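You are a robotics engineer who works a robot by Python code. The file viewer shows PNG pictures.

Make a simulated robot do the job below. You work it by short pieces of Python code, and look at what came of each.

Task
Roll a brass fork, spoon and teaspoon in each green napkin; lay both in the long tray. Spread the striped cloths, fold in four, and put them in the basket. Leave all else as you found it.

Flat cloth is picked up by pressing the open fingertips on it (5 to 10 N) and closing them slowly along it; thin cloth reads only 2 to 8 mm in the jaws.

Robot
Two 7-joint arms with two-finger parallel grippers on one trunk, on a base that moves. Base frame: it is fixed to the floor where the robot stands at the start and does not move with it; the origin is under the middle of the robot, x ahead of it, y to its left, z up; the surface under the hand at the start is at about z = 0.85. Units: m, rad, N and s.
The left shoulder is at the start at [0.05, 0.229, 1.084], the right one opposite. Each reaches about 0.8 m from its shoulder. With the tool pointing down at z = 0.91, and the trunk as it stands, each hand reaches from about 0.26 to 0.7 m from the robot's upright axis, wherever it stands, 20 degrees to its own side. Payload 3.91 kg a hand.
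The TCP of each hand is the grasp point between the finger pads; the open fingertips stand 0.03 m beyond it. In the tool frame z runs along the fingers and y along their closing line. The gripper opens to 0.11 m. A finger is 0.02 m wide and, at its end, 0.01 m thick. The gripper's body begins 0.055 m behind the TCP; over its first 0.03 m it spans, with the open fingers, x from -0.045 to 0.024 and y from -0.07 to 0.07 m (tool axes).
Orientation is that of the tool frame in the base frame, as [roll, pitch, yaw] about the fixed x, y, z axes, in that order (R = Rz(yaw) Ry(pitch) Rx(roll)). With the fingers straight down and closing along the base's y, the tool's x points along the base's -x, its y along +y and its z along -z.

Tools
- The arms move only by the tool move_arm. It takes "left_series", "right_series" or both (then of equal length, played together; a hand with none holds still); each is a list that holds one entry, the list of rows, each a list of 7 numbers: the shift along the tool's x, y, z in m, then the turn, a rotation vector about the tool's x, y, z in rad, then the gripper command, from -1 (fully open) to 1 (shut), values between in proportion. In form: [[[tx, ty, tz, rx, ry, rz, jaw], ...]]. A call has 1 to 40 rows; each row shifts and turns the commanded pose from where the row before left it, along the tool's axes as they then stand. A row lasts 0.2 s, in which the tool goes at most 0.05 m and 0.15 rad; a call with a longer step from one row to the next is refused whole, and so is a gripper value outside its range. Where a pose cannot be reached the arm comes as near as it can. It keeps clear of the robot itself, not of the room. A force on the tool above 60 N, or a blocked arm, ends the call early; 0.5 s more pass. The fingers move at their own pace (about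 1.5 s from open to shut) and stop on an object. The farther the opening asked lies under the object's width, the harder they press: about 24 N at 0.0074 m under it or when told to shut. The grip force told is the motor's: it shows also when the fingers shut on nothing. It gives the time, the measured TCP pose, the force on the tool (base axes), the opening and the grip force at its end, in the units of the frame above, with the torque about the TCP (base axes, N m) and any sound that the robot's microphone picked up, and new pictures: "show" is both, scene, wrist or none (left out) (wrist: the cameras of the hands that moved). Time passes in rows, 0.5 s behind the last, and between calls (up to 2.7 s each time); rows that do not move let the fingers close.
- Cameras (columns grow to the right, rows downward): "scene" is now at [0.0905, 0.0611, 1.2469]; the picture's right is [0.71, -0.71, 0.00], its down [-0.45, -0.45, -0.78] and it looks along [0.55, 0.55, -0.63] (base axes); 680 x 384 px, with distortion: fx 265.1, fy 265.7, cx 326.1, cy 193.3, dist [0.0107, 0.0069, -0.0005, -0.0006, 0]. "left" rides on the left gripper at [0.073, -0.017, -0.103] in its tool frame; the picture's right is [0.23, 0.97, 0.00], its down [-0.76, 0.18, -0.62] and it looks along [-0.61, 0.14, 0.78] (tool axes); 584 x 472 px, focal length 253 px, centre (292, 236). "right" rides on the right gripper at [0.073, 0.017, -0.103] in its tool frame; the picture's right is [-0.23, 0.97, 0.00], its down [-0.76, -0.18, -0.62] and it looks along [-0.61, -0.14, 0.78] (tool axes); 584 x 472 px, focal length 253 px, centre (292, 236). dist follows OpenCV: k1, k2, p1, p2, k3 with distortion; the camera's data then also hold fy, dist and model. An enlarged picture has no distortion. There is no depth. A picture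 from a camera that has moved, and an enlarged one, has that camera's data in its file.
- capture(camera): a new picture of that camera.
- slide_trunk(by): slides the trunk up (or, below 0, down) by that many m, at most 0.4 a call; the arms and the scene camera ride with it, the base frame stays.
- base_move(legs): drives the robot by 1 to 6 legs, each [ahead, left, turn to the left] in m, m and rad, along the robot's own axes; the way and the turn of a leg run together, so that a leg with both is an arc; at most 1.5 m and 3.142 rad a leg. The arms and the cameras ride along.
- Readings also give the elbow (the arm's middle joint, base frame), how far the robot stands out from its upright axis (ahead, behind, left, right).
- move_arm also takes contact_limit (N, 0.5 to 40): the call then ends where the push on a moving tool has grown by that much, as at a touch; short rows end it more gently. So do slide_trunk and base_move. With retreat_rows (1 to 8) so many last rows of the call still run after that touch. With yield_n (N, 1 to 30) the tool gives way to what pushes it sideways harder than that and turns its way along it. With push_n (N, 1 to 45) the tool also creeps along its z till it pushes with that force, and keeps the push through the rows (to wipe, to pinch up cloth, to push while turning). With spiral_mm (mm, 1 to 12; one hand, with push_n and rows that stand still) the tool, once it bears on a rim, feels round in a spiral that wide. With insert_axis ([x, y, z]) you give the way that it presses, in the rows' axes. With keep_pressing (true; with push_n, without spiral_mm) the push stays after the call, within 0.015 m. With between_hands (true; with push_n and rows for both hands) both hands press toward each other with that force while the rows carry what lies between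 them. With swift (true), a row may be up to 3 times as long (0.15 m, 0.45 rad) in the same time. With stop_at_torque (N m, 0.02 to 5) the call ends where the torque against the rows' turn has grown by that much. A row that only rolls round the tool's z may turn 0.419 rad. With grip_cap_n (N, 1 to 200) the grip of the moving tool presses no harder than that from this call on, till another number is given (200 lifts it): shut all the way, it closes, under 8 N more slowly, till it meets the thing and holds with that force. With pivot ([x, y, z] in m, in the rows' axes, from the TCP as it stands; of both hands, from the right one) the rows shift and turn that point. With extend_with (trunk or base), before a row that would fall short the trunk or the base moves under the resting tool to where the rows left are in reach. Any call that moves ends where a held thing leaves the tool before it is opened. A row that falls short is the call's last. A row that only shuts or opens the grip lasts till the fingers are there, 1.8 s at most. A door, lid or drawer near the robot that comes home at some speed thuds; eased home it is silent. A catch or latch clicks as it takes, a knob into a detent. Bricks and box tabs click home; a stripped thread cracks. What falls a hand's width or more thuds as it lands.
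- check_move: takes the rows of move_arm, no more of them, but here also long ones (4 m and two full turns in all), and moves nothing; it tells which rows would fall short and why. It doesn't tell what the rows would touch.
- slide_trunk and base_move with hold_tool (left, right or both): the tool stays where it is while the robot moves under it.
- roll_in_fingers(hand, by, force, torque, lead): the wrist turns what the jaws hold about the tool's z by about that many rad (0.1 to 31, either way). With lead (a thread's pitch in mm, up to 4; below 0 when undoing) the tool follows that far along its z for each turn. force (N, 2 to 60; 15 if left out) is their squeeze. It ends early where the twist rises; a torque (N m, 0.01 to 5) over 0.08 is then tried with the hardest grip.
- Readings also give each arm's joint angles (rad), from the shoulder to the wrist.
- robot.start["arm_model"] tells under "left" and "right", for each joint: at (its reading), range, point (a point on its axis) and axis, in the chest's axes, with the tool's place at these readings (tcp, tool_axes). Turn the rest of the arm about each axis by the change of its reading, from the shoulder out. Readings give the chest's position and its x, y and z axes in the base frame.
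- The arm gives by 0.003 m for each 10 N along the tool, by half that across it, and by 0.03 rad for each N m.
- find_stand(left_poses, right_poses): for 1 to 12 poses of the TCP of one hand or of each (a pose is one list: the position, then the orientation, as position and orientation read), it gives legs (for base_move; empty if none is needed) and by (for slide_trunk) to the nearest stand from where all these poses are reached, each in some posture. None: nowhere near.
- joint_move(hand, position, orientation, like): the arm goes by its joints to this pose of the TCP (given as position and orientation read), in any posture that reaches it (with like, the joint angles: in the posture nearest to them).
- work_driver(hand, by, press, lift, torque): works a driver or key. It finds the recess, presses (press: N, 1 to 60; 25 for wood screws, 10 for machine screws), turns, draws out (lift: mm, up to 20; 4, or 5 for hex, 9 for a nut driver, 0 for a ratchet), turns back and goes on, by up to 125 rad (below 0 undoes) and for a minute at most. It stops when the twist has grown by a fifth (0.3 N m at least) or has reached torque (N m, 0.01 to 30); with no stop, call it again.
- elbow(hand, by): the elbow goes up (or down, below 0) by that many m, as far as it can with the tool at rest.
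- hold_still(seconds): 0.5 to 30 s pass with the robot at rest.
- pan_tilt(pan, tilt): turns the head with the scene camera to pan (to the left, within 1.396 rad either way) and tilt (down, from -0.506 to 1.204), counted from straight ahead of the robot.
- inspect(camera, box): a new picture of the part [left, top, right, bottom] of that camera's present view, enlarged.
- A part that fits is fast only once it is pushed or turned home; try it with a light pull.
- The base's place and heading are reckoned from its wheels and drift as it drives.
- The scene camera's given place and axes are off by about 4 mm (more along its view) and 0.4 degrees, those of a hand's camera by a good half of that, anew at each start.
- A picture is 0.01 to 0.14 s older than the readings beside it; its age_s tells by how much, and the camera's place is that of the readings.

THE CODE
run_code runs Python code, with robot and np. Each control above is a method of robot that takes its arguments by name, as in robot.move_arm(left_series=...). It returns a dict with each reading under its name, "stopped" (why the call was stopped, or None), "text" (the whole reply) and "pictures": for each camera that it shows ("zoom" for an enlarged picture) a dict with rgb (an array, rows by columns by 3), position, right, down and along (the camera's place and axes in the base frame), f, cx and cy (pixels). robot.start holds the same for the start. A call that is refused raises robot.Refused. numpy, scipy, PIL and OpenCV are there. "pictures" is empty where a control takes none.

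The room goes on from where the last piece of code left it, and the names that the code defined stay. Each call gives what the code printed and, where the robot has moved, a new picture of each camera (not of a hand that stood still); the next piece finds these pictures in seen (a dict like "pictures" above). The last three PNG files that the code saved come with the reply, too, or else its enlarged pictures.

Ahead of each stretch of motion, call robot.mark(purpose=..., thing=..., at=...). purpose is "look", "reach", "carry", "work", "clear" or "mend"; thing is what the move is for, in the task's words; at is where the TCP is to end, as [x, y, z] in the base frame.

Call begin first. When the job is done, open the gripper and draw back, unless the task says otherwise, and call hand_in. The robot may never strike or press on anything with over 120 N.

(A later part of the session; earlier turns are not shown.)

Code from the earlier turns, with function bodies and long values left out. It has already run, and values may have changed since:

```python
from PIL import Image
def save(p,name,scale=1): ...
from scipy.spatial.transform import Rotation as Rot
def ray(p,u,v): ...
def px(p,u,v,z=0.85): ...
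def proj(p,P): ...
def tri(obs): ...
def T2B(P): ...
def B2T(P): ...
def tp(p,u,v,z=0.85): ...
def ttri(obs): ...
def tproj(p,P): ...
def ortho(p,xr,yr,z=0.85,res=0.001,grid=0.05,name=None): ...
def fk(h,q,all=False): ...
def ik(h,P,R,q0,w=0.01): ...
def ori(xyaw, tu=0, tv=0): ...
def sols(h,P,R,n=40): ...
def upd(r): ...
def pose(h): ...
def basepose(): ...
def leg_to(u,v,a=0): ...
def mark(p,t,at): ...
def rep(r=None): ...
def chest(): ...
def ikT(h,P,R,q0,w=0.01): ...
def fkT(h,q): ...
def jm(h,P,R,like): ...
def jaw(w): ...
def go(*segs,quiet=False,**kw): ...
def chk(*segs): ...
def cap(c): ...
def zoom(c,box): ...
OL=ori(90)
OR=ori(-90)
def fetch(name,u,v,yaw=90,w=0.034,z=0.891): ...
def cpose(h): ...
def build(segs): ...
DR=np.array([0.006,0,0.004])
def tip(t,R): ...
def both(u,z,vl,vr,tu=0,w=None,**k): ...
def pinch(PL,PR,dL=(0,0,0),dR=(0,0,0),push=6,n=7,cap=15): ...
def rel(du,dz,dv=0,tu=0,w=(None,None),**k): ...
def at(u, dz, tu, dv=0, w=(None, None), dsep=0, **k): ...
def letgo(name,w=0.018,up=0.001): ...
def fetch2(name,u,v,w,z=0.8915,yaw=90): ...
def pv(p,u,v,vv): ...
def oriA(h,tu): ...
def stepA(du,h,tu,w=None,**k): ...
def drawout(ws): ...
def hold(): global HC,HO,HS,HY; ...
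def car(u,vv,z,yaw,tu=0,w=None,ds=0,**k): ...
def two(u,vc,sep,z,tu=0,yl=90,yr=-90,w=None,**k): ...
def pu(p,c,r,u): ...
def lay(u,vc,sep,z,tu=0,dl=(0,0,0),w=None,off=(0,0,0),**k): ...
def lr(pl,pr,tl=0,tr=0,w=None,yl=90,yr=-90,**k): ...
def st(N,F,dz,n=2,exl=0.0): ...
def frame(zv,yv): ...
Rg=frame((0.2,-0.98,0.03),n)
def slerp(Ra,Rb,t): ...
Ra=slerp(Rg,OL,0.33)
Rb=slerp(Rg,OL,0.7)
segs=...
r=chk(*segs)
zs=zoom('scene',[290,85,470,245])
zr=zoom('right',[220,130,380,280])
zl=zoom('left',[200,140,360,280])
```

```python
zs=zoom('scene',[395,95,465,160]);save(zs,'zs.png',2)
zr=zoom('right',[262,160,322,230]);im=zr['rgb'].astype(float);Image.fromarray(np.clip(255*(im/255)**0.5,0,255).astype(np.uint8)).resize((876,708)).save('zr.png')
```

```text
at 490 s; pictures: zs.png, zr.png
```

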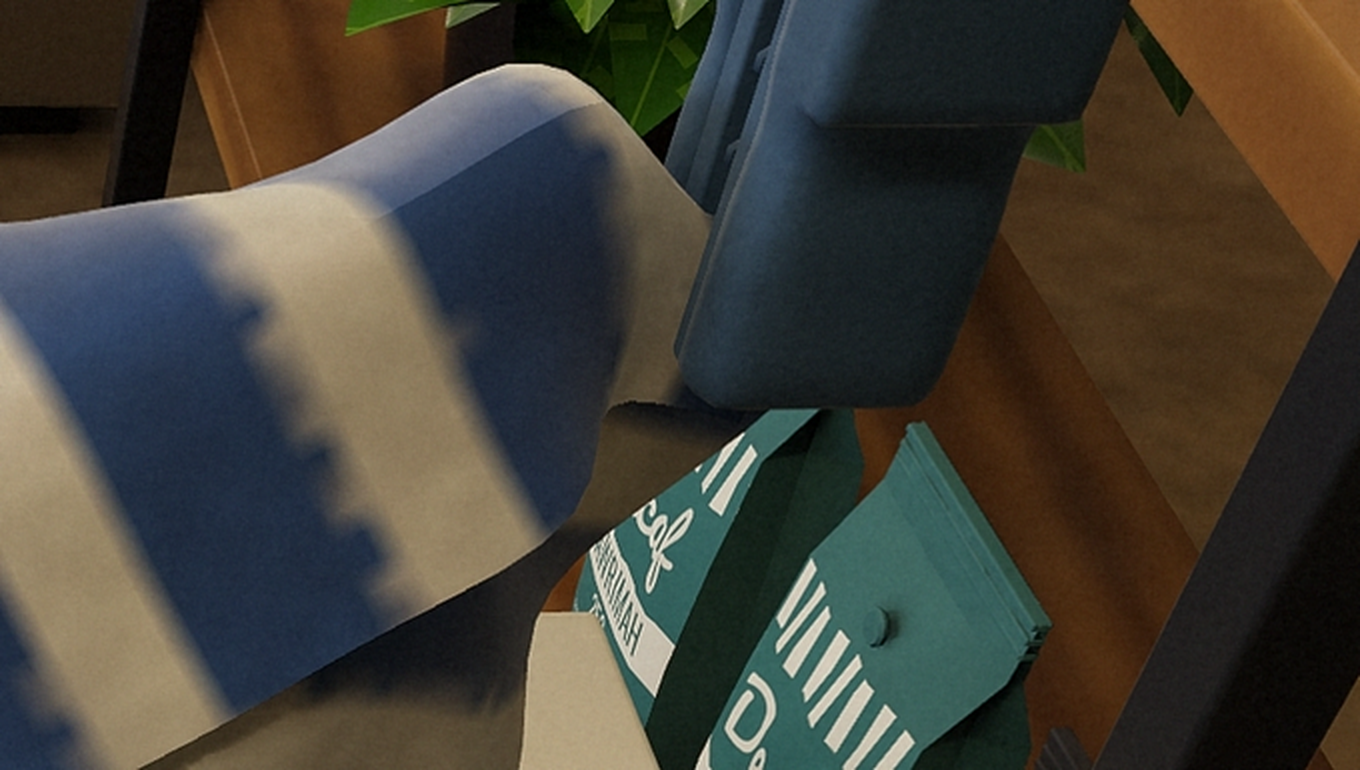

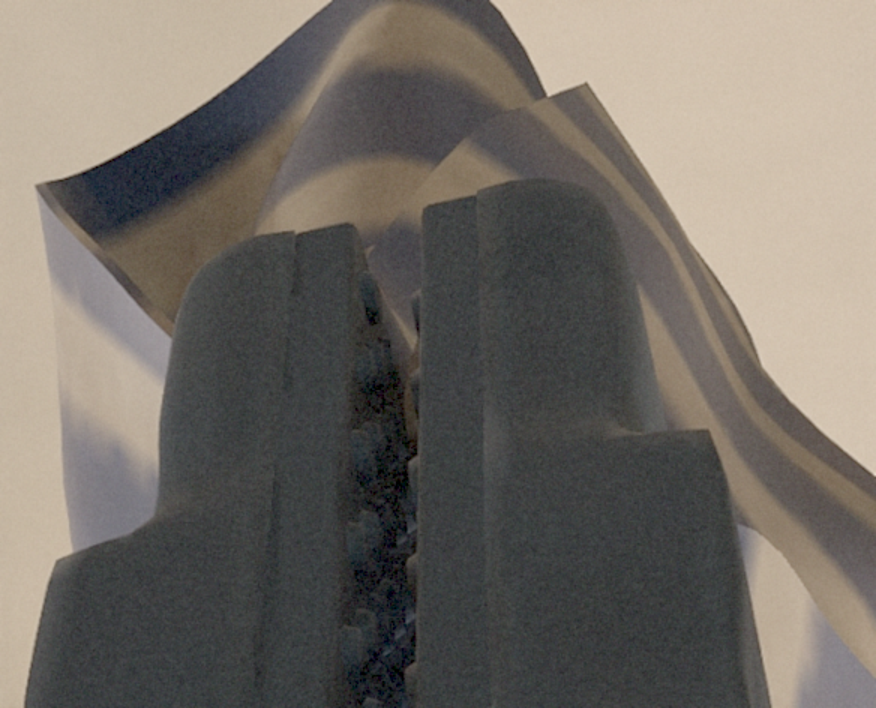

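```python
mark('mend','blue striped cloth',(0.59,-0.60,1.01))
Ra=ori(-90,0,22);Rb=ori(-90,0,48);Rc=ori(-90,0,72)
segs=[dict(L=(tip((0.575,-0.40,1.25),OL),OL),R=(tip((0.59,-0.655,1.15),Ra)+DR,Ra),n=5),dict(L=(tip((0.585,-0.44,1.27),OL),OL),R=(tip((0.595,-0.625,1.065),Rb)+DR,Rb),n=5),dict(L=(tip((0.585,-0.46,1.275),OL),OL),R=(tip((0.585,-0.565,1.01),Rc)+DR,Rc),n=5),dict(R=(None,None,0.055),n=6),dict(R=(tip((0.585,-0.625,1.02),Rc)+DR,Rc),n=3),dict(R=(None,),n=3)]
r=chk(*segs)
if 'every row' in r['text']:
    go(*segs)
    s=cap('scene');save(s,'s.png',2)
```

```text
27 every row is in reach
left [ 0.5848 -0.4598  1.3047] xyaw 90 z [-0. -0. -1.] w 0.0019 g 11.8 F [-0.3  0.  -0.5] q [ 2.23  0.4  -1.53  1.58  2.21 -1.84 -0.29]
right [ 0.5894 -0.654   1.0333] xyaw -91 z [ 0.    0.95 -0.31] w 0.0551 g 0.1 F [-0.5  0.4 -0.6] q [ 1.04  1.2  -1.39  1.99  2.6  -0.74 -1.54]
  > left joints allow a turn about the tool's z of: [2.793, -3.84]
  > right joints allow a turn about the tool's z of: [4.712, -1.92]
at 496 s; pictures: scene, right, left, s.png
```

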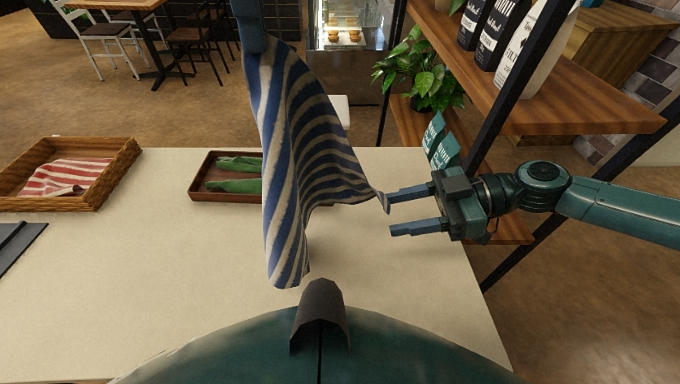

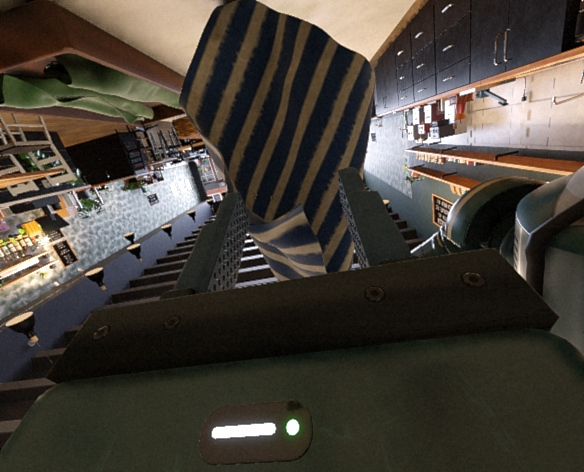

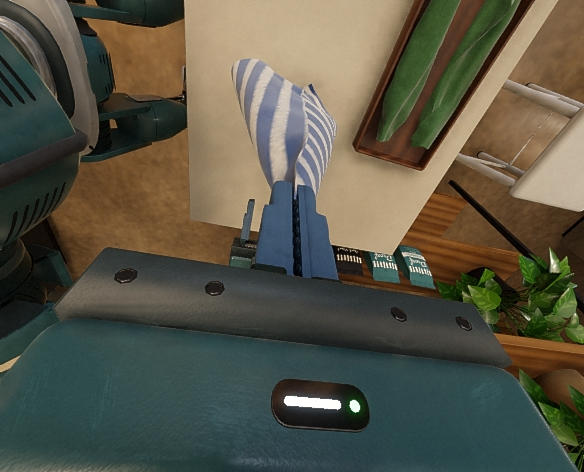

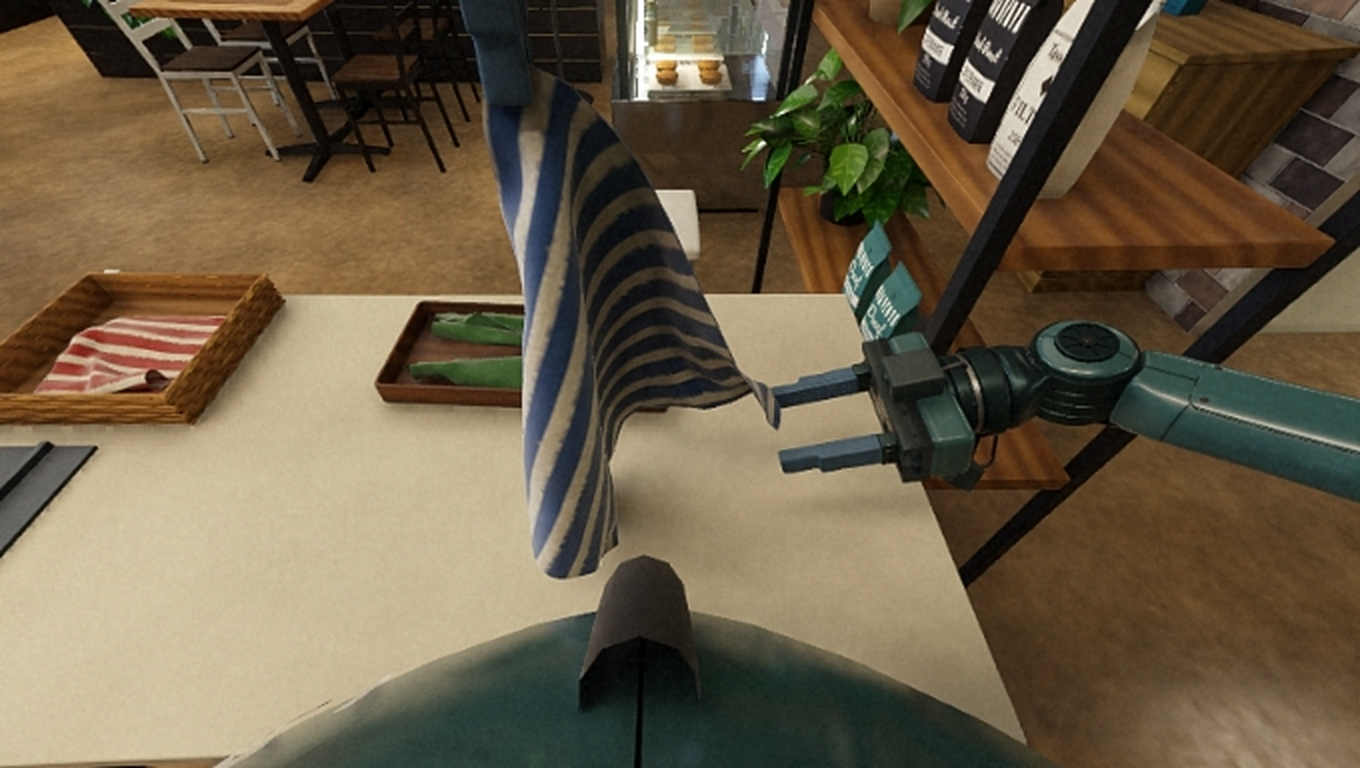

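```python
zs=zoom('scene',[345,170,445,245]);save(zs,'zs.png',1.8)
zr=zoom('right',[215,155,375,285]);im=zr['rgb'].astype(float);Image.fromarray(np.clip(255*(im/255)**0.7,0,255).astype(np.uint8)).resize((int(584*1.8),int(472*1.8))).save('zr.png')
```

```text
at 498 s; pictures: zs.png, zr.png
```

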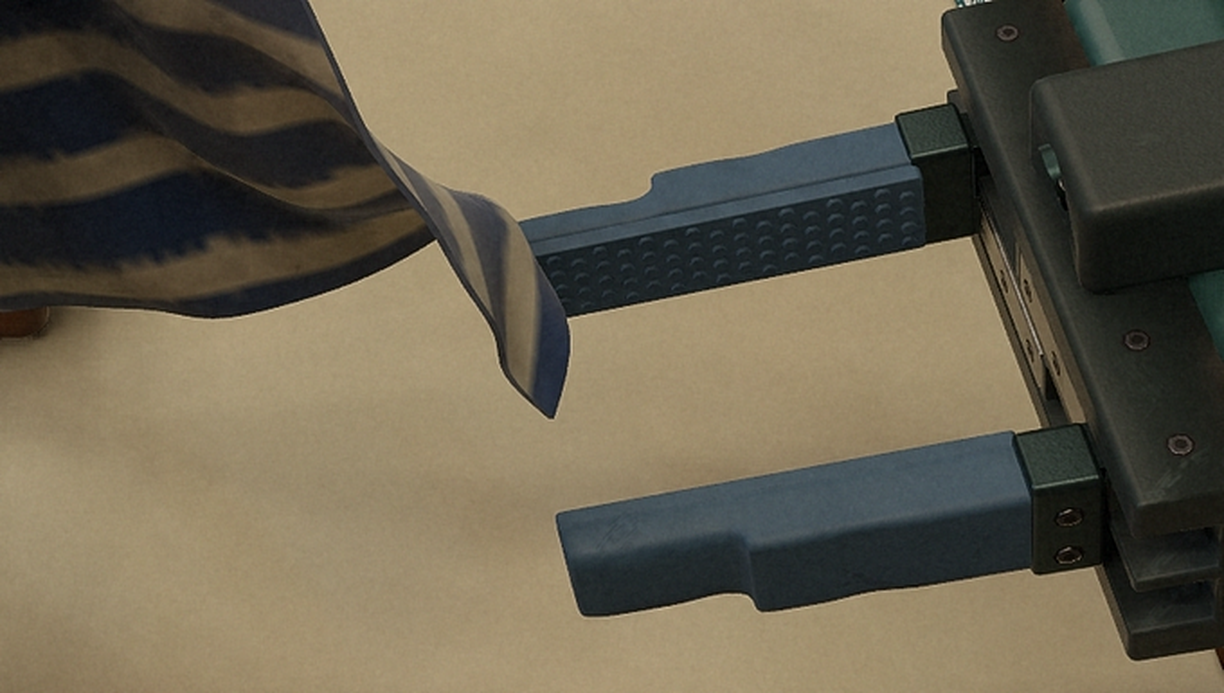

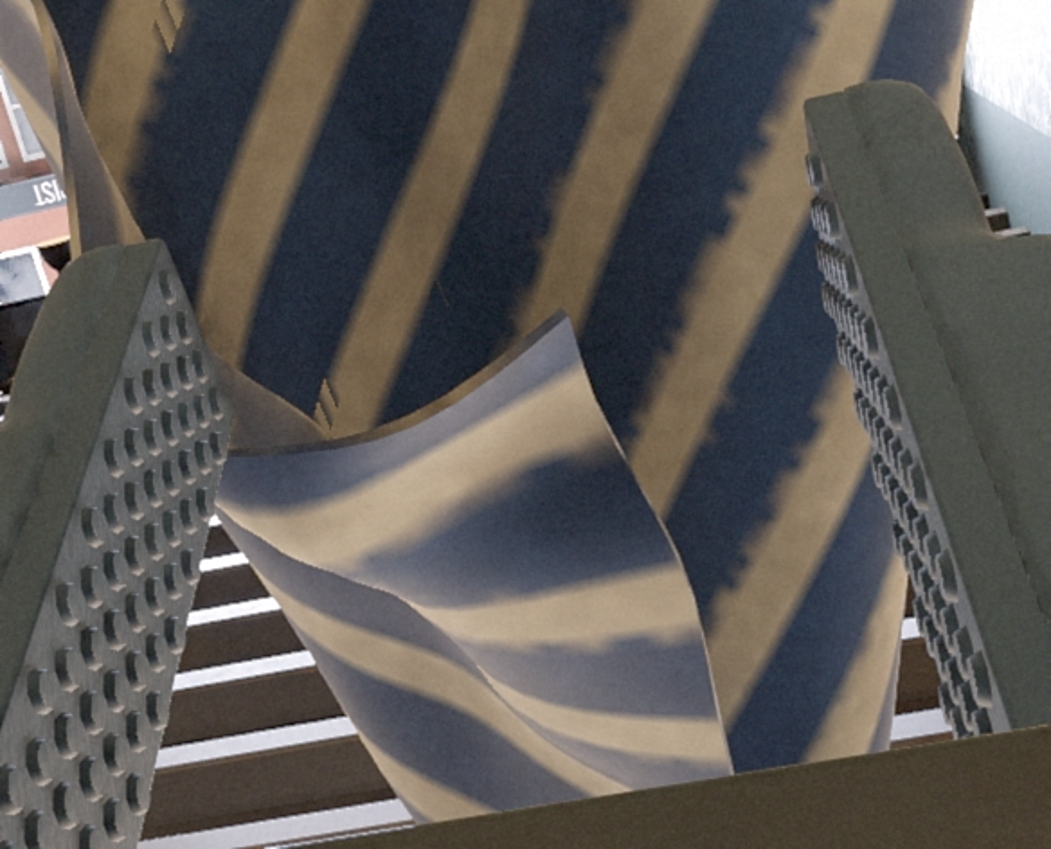

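```python
Pt,Rt=pose('right');Tt=Pt+0.03*Rt[:,2];print(Tt)
pts={}
for nm,a_,b_ in (('tip',(552,417),(565,312)),('w1s',(528,398),(583,366)),('w1e',(500,355),(615,445)),('w2s',(485,312),(680,562)),('w2e',(462,280),(703,630)),('w3s',(440,240),(719,718))):
    P,e=ttri([(zs,a_[0]/1.8,a_[1]/1.8),(zr,b_[0]/1.8,b_[1]/1.8)]);pts[nm]=P;print(nm,P,e,Rt.T@(P-Tt))
hemS=np.array([(552,417),(563,385),(570,345),(565,310),(545,270),(520,225),(490,198)],float)
for b_ in ((500,360),(420,415),(330,445),(232,455)):
    cands=[]
    for i in range(len(hemS)-1):
        for t in np.linspace(0,1,10):
            a_=hemS[i]*(1-t)+hemS[i+1]*t;P,e=ttri([(zs,a_[0]/1.8,a_[1]/1.8),(zr,b_[0]/1.8,b_[1]/1.8)]);e0=ttri([(zs,552/1.8,417/1.8),(zr,565/1.8,312/1.8)])[1]
            cands.append((np.abs(np.concatenate(e)-np.concatenate(e0)).sum(),tuple(P)))
    c_,P=min(cands);print(b_,round(c_,1),np.array(P),np.array(P)-pts['tip'])
```

```text
[ 0.5895 -0.6255  1.0241]
tip [ 0.5821 -0.625   1.0287] [array([ 1.9, -9. ]), array([ 10.7, -14.1])] [-0.0045  0.0074 -0.001 ]
w1s [ 0.5817 -0.6197  1.0351] [array([  2.4, -10.1]), array([ 11.3, -15.1])] [-0.0122  0.0079  0.0021]
w1e [ 0.5814 -0.613   1.0462] [array([ 2.1, -7.7]), array([  7.8, -10.9])] [-0.0248  0.0082  0.0051]
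w2s [ 0.5776 -0.6075  1.0622] [array([ 2.6, -7.9]), array([  7.1, -10.5])] [-0.0417  0.0121  0.0054]
w2e [ 0.5765 -0.6023  1.0724] [array([ 3.6, -9.8]), array([  8. , -12.6])] [-0.053   0.0132  0.0073]
w3s [ 0.576  -0.5977  1.0848] [array([  6.2, -14.7]), array([ 10.8, -18.3])] [-0.0662  0.0138  0.0078]
(500, 360) 1.7 [ 0.5885 -0.6278  1.031 ] [ 0.0064 -0.0028  0.0023]
(420, 415) 3.2 [ 0.5966 -0.6296  1.0341] [ 0.0145 -0.0046  0.0054]
(330, 445) 4.5 [ 0.6059 -0.6284  1.0356] [ 0.0238 -0.0034  0.0069]
(232, 455) 5.3 [ 0.6161 -0.6259  1.0355] [ 0.034  -0.0009  0.0068]
at 498 s; pictures: none, as the robot has not moved
```

```python
mark('reach','blue striped cloth',(0.675,-0.60,1.035))
Rg=frame((0.77,0.64,0.0),(-0.086,0.86,-0.498));RL=ori(125)
Rm=slerp(Rt,Rg,0.7)
segs=[dict(L=(tip((0.586,-0.46,1.277),ori(95)),ori(95)),R=(tip((0.585,-0.665,1.03),slerp(Rt,Rg,0.15)),slerp(Rt,Rg,0.15),0.05),n=2),dict(L=(tip((0.59,-0.46,1.28),RL),RL),R=(tip((0.60,-0.67,1.035),Rm),Rm,0.05),n=7),dict(R=(tip((0.632,-0.638,1.038),Rg),Rg,0.05),n=4),dict(R=(None,),n=2)]
r=chk(*segs)
if 'every row' in r['text']:
    go(*segs)
```

```text
15 every row is in reach
left [ 0.5905 -0.4597  1.31  ] xyaw 125 z [ 0. -0. -1.] w 0.0019 g 11.6 F [-0.4 -0.1 -0.3] q [ 2.33  0.39 -1.65  1.55  2.27 -1.78  0.25]
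right [ 0.6094 -0.6576  1.038 ] xyaw -51 z [ 0.77  0.64 -0.01] w 0.0503 g 0.1 F [-0.2 -0.  -0.6] q [-0.02  1.02 -0.58  2.34  2.43  0.23 -2.26]
  > left joints allow a turn about the tool's z of: [3.316, -3.142]
  > right joints allow a turn about the tool's z of: [5.76, -1.222]
at 502 s; pictures: scene, right, left
```

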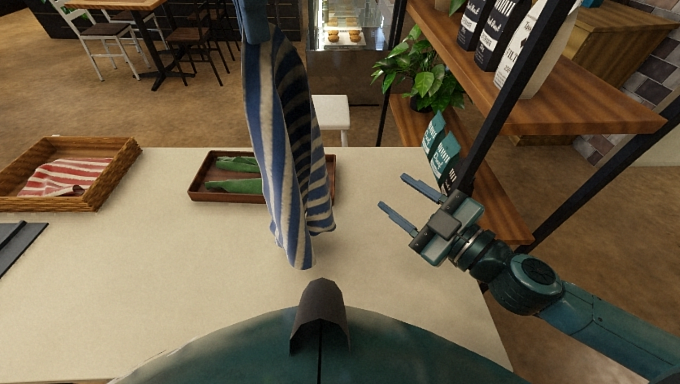

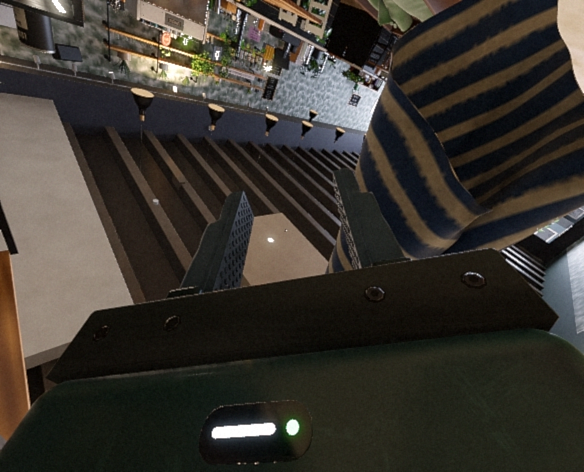

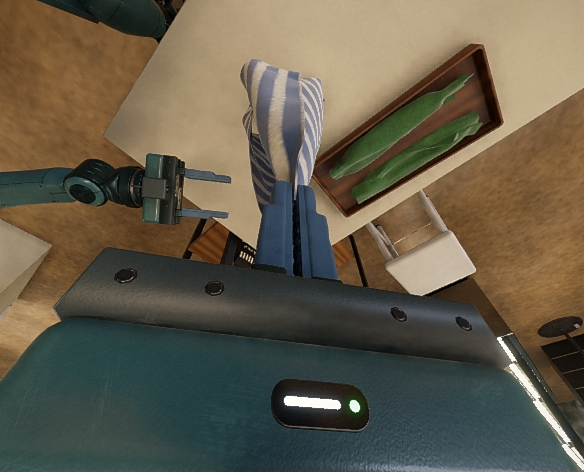

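```python
zs=zoom('scene',[235,150,385,280]);save(zs,'zs.png',1.8)
zr=zoom('right',[330,0,584,270]);im=zr['rgb'].astype(float);Image.fromarray(np.clip(255*(im/255)**0.7,0,255).astype(np.uint8)).resize((int(584*1.8),int(472*1.8))).save('zr.png')
zl=zoom('left',[195,45,365,215]);save(zl,'zl.png',1.8)
```

```text
at 504 s; pictures: zs.png, zr.png, zl.png
```

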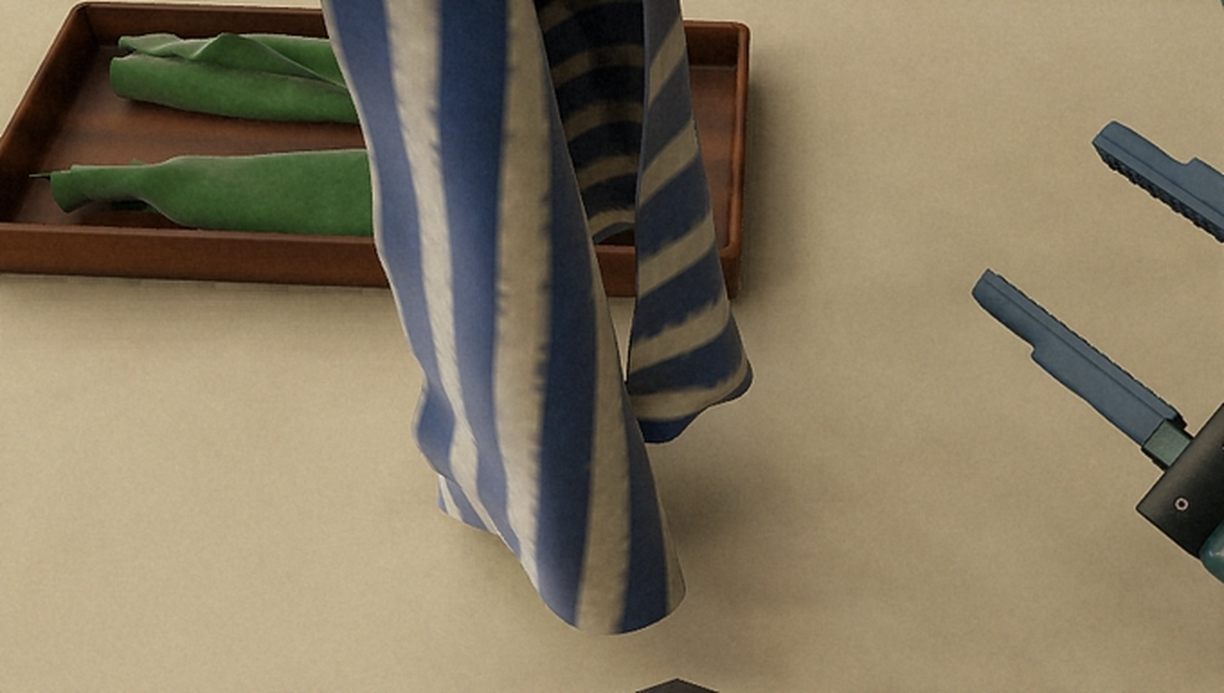

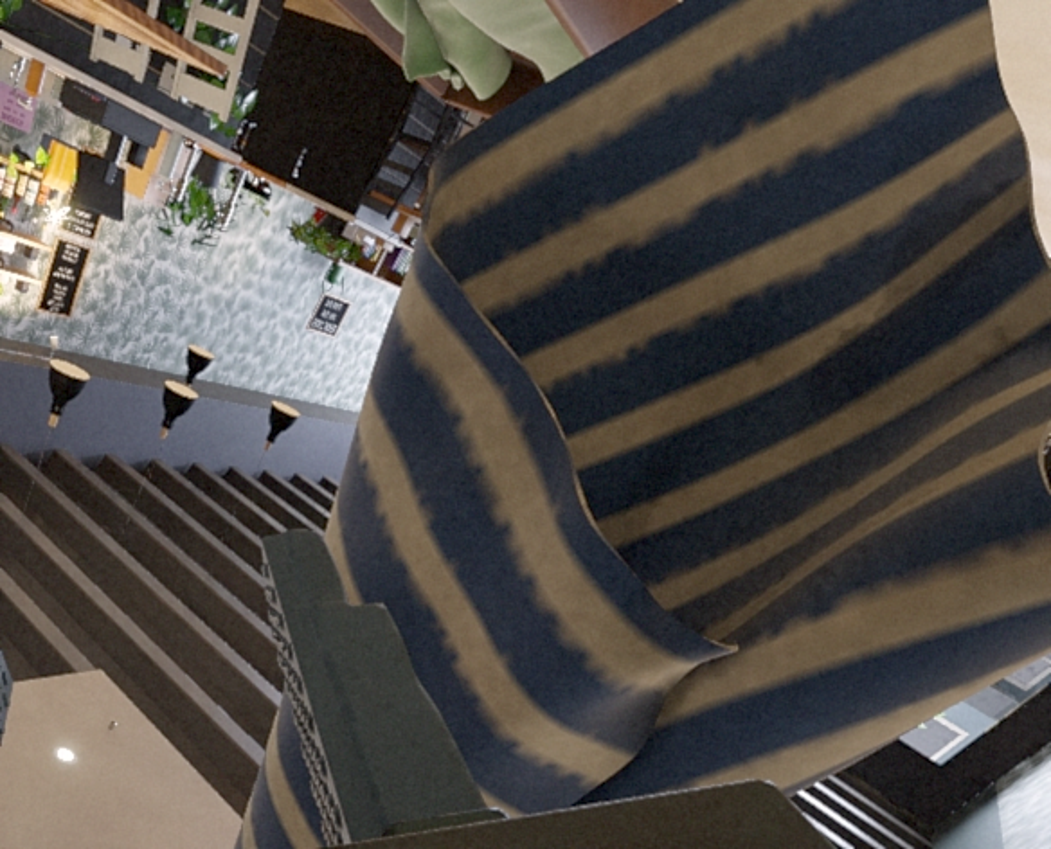

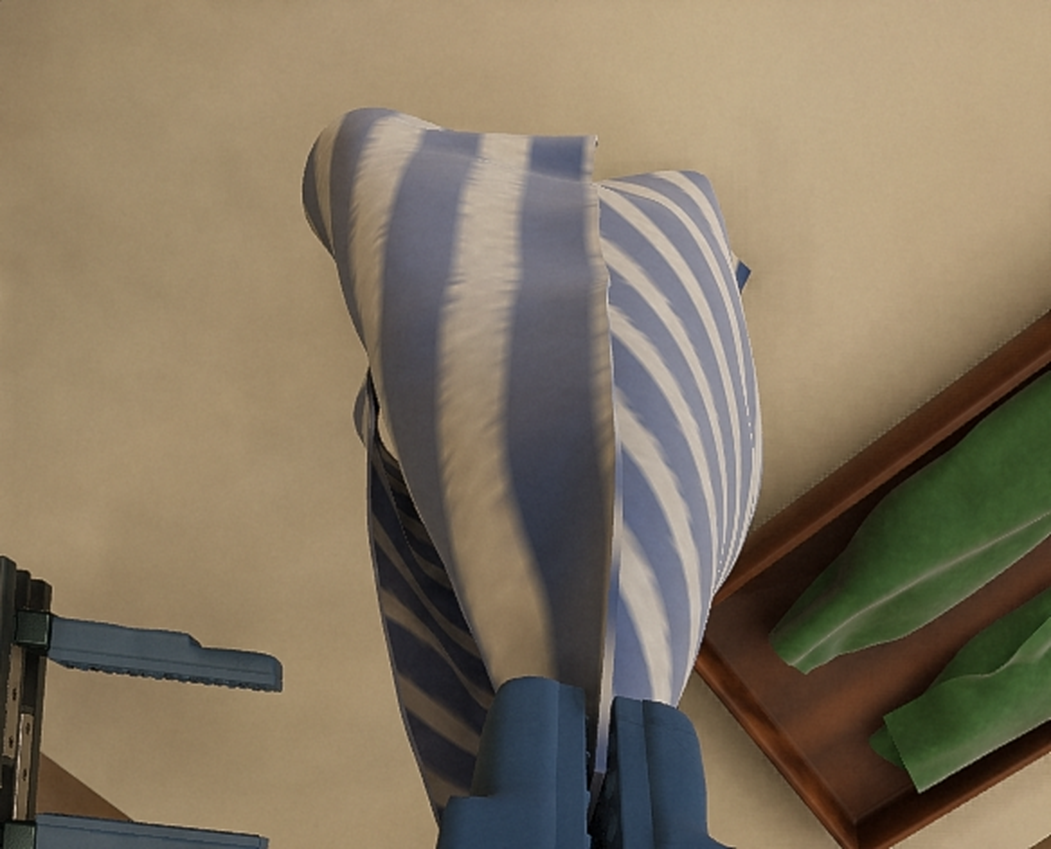

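```python
zs2=zoom('scene',[295,195,355,245]);save(zs2,'zs2.png',1.8)
zr2=zoom('right',[410,140,550,253]);im=zr2['rgb'].astype(float);Image.fromarray(np.clip(255*(im/255)**0.6,0,255).astype(np.uint8)).resize((int(584*1.8),int(472*1.8))).save('zr2.png')
for nm,a_,b_ in (('w2s',(628,372),(640,752)),('w2e',(630,345),(590,790)),('w1e',(628,395),(665,705))):
    print(nm,ttri([(zs,a_[0]/1.8,a_[1]/1.8),(zr,b_[0]/1.8,b_[1]/1.8)]))
print('B3',ttri([(zs,418/1.8,440/1.8),(zl,597/1.8,140/1.8)]))
print('flute',ttri([(zs,675/1.8,615/1.8),(zl,306/1.8,180/1.8)]),ttri([(zs,600/1.8,633/1.8),(zl,345/1.8,113/1.8)]))
print('B4',tp(zl,750/1.8,268/1.8,0.852))
```

```text
w2s (array([ 0.5606, -0.503 ,  1.043 ]), [array([ 0.7, -2.9]), array([3.8, 0.2])])
w2e (array([ 0.5611, -0.5046,  1.0578]), [array([ 1.8, -6.3]), array([7.6, 0.5])])
w1e (array([ 0.5636, -0.5026,  1.0291]), [array([ 1. , -4.7]), array([6.5, 0.3])])
B3 (array([ 0.5697, -0.4346,  0.9926]), [array([ 1.5, -0.8]), array([ 0.6, -2.1])])
flute (array([ 0.522 , -0.5129,  0.9637]), [array([-4.9,  2.5]), array([-1.7,  5.9])]) (array([ 0.5182, -0.4906,  0.9605]), [array([-3.1,  1.6]), array([-1.1,  3.9])])
B4 [ 0.6548 -0.4281  0.852 ]
at 504 s; pictures: zs2.png, zr2.png
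```

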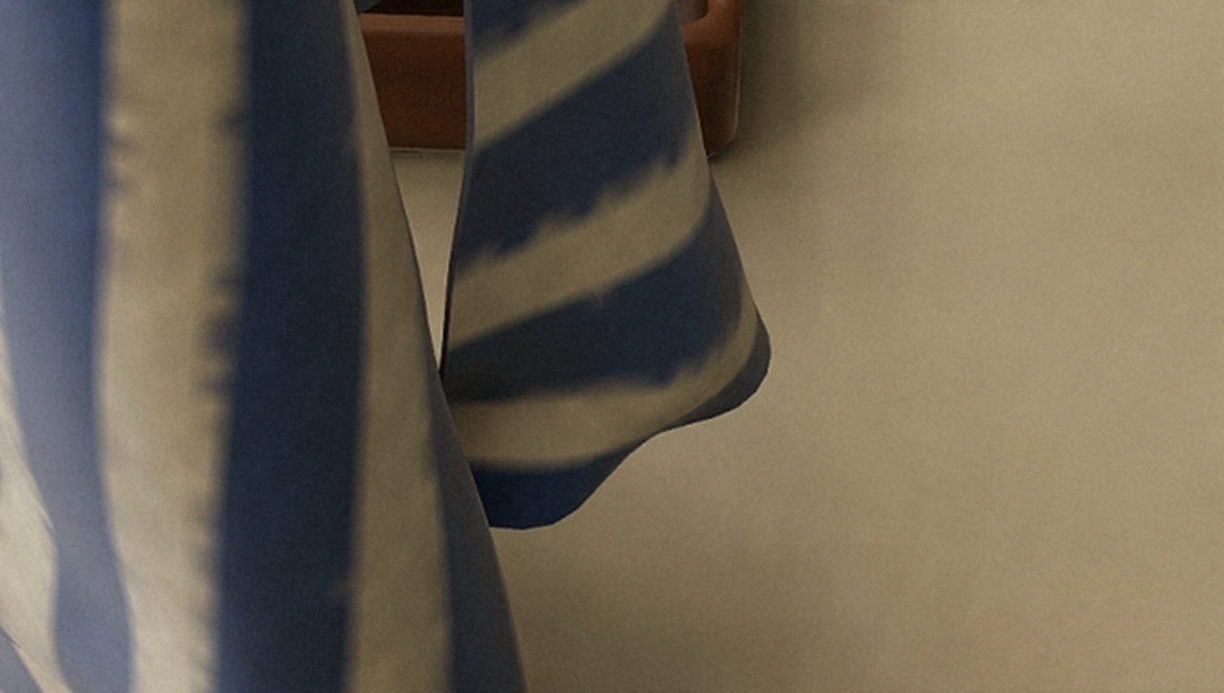

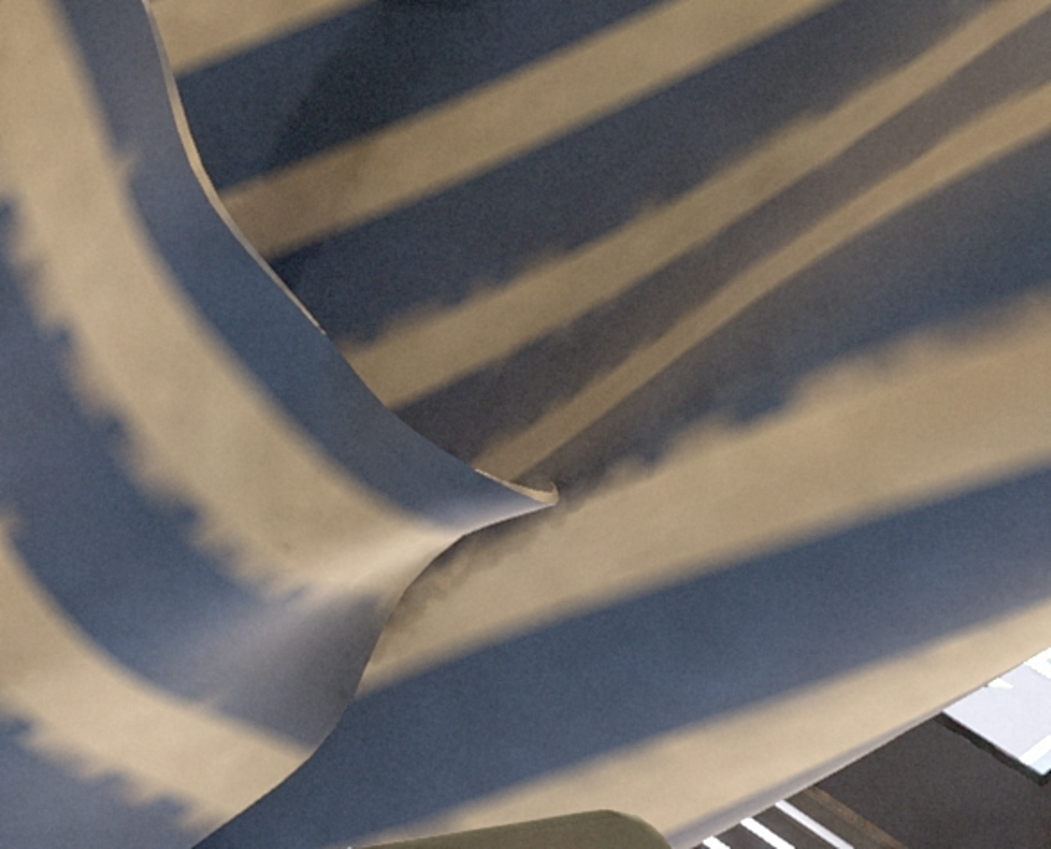

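```python
e0=np.concatenate(ttri([(zs2,443/1.8,352/1.8),(zr2,312/1.8,752/1.8)])[1]);print(ttri([(zs2,443/1.8,352/1.8),(zr2,312/1.8,752/1.8)]))
print('w2e',ttri([(zs2,449/1.8,285/1.8),(zr2,215/1.8,835/1.8)]))
hemS=np.array([(440,505),(490,527),(550,523),(600,485),(650,437),(740,405),(770,355),(755,305)],float)
def match(pS,hemS,pR,b_,e0,sS=1.8,sR=1.8):
    c=[]
    for i in range(len(hemS)-1):
        for t in np.linspace(0,1,12):
            a_=hemS[i]*(1-t)+hemS[i+1]*t;P,e=ttri([(pS,a_[0]/sS,a_[1]/sS),(pR,b_[0]/sR,b_[1]/sR)]);c.append((round(np.abs(np.concatenate(e)-e0).sum(),1),tuple(np.round(P,4)),tuple(np.round(a_))))
    return sorted(c)[:3]
for b_ in ((555,497),(475,468),(395,410),(325,333),(215,200),(180,120),(150,0)):
    m=match(zs2,hemS,zr2,b_,e0);print(b_,[(float(x[0]),np.array(x[1]),np.array(x[2])) for x in m[:2]])
```

```text
(array([ 0.5601, -0.5029,  1.044 ]), [array([  3.1, -13.1]), array([15.5,  1. ])])
w2e (array([ 0.5603, -0.5044,  1.0572]), [array([  4.8, -17.5]), array([19.4,  1.3])])
(555, 497) [(4.3, array([ 0.5612, -0.5047,  1.0088]), array([472., 519.])), (4.5, array([ 0.561 , -0.5058,  1.0085]), array([481., 523.]))]
(475, 468) [(4.8, array([ 0.5671, -0.5204,  1.0078]), array([605., 481.])), (5.2, array([ 0.5669, -0.5199,  1.0078]), array([600., 485.]))]
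(395, 410) [(5.3, array([ 0.5751, -0.5269,  1.0062]), array([658., 434.])), (5.6, array([ 0.575 , -0.526 ,  1.0062]), array([650., 437.]))]
(325, 333) [(6.1, array([ 0.5828, -0.5374,  1.0021]), array([743., 400.])), (6.6, array([ 0.5826, -0.5372,  1.002 ]), array([740., 405.]))]
(215, 200) [(6.3, array([ 0.5976, -0.5404,  0.9971]), array([762., 328.])), (7.0, array([ 0.5973, -0.5406,  0.9969]), array([763., 332.]))]
(180, 120) [(7.5, array([ 0.6047, -0.5399,  0.9929]), array([755., 305.])), (8.7, array([ 0.6044, -0.5402,  0.9927]), array([756., 310.]))]
(150, 0) [(21.1, array([ 0.6124, -0.5408,  0.9847]), array([755., 305.])), (24.6, array([ 0.6121, -0.541 ,  0.9846]), array([756., 310.]))]
at 504 s; pictures: none, as the robot has not moved
```

```python
Rg2=frame((-0.48,0.769,0.423),(-0.848,-0.53,0));Pt,Rt=pose('right')
Rm=slerp(Rt,Rg2,0.5)
segs=[dict(L=(tip((0.59,-0.46,1.315),RL),RL),R=(tip((0.635,-0.625,1.045),Rm),Rm,0.03),n=8),dict(L=(tip((0.59,-0.46,1.35),RL),RL),R=(tip((0.605,-0.575,1.045),Rg2),Rg2,0.03),n=8)]
r=chk(*segs,dict(R=(tip((0.568,-0.516,1.052),Rg2),Rg2),n=3),dict(R=(tip((0.565,-0.512,1.088),Rg2),Rg2),n=3))
```

```text
22 every row is in reach
at 504 s; pictures: scene
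```

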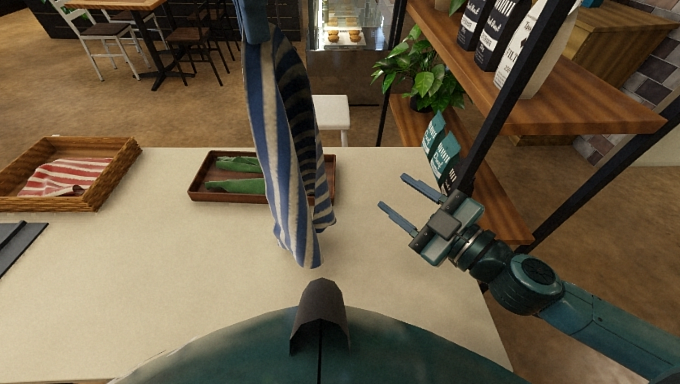

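```python
go(dict(L=(tip((0.59,-0.46,1.35),RL),RL),n=7),dict(L=(None,),n=3))
```

```text
left [ 0.5899 -0.4608  1.38  ] xyaw 125 z [ 0.  0. -1.] w 0.0019 g 11.3 F [-0.3 -0.3 -0.5] q [ 2.41  0.3  -1.61  1.3   2.32 -1.96  0.18]
right [ 0.6094 -0.6576  1.038 ] xyaw -51 z [ 0.77  0.64 -0.01] w 0.0503 g 0.1 F [-0.1  0.4 -0.7] q [-0.02  1.02 -0.58  2.34  2.43  0.23 -2.26]
  > left joints allow a turn about the tool's z of: [3.142, -3.142]
at 506 s; pictures: scene, left
```

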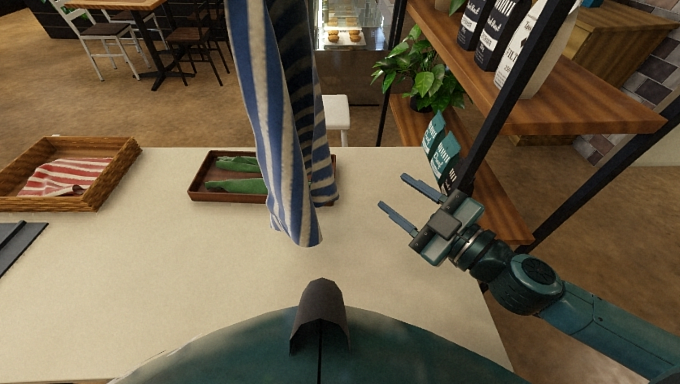

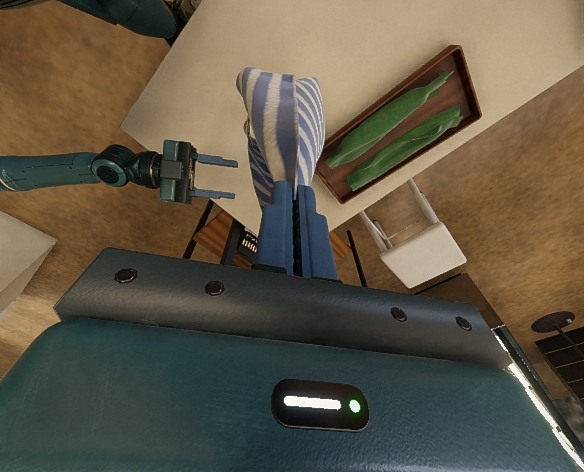

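```python
def gam(p,name,s=1.8,g=0.65):
    im=p['rgb'].astype(float);I=Image.fromarray(np.clip(255*(im/255)**g,0,255).astype(np.uint8));I.resize((int(I.width*s),int(I.height*s)),Image.LANCZOS).save(name)
zs=zoom('scene',[215,130,385,270]);save(zs,'zs.png',1.8)
r=cap('right');gam(r,'r.png',1.5)
zl=zoom('left',[195,45,365,215]);save(zl,'zl.png',1.5)
```

```text
at 506 s; pictures: zs.png, r.png, zl.png
```

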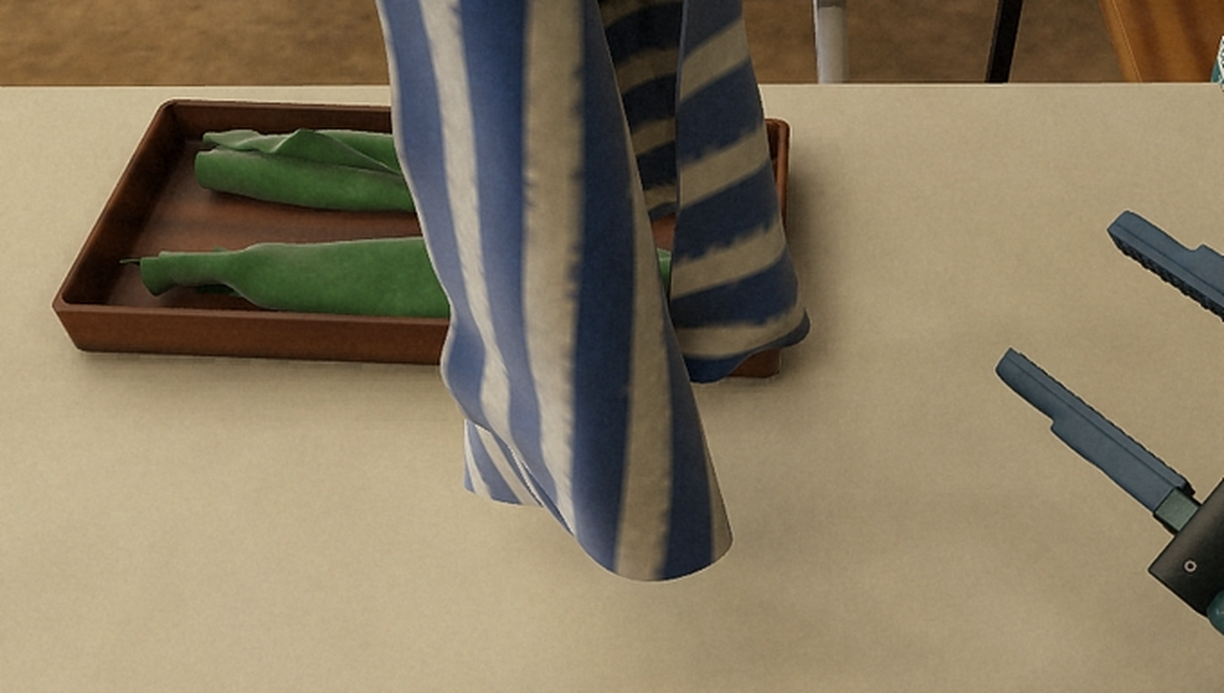

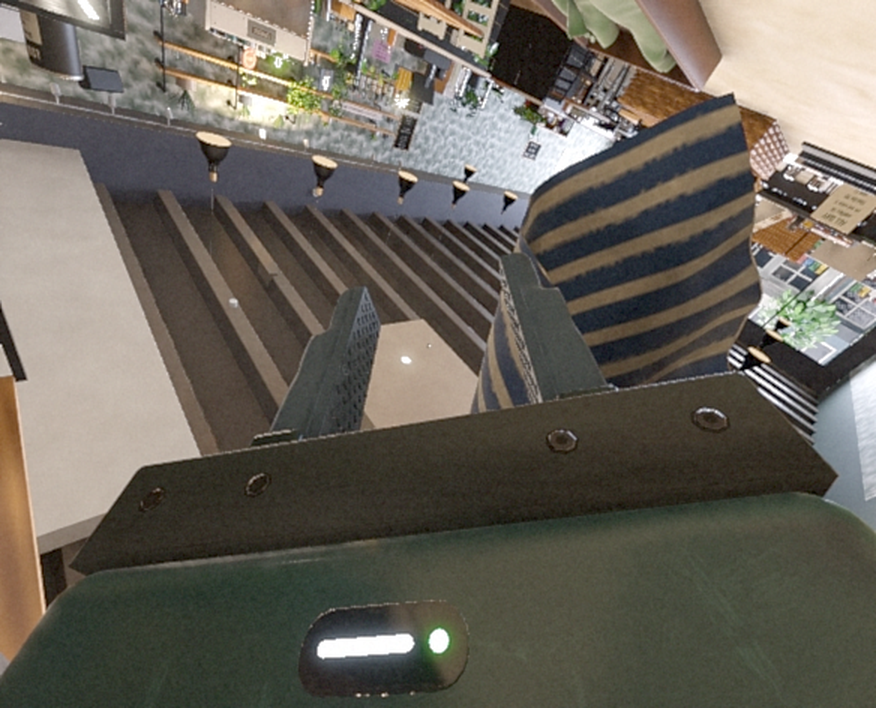

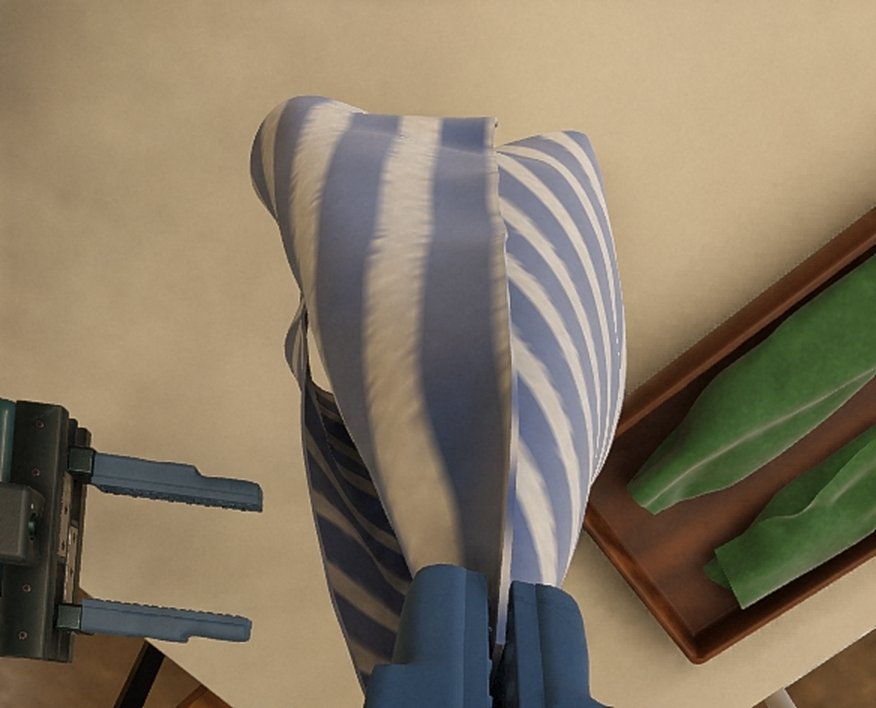

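```python
mark('reach','blue striped cloth',tip((0.565,-0.512,1.088),Rg2))
segs=[dict(R=(tip((0.63,-0.62,1.042),Rm),Rm,0.03),n=7),dict(R=(tip((0.598,-0.567,1.04),Rg2),Rg2,0.03),n=7),dict(R=(tip((0.573,-0.524,1.05),Rg2),Rg2,0.03),n=4)]
r=chk(*segs)
if 'every row' in r['text']:
    go(*segs)
    zs=zoom('scene',[285,165,385,240]);save(zs,'zs.png',1.8)
    zr=zoom('right',[190,130,390,292]);gam(zr,'zr.png')
```

```text
18 every row is in reach
left [ 0.59   -0.4607  1.3798] xyaw 125 z [ 0.  0. -1.] w 0.0019 g 11.4 F [-0.2 -0.2 -0.3] q [ 2.41  0.3  -1.61  1.31  2.32 -1.96  0.18]
right [ 0.5865 -0.5465  1.0367] xyaw 122 z [-0.48  0.77  0.42] w 0.0303 g 0.0 F [-0.2 -0.6 -0.6] q [ 0.49  0.31 -0.65  1.36  2.53 -1.59 -1.53]
  > right joints allow a turn about the tool's z of: [4.712, -1.745]
at 510 s; pictures: scene, right, zs.png, zr.png
```

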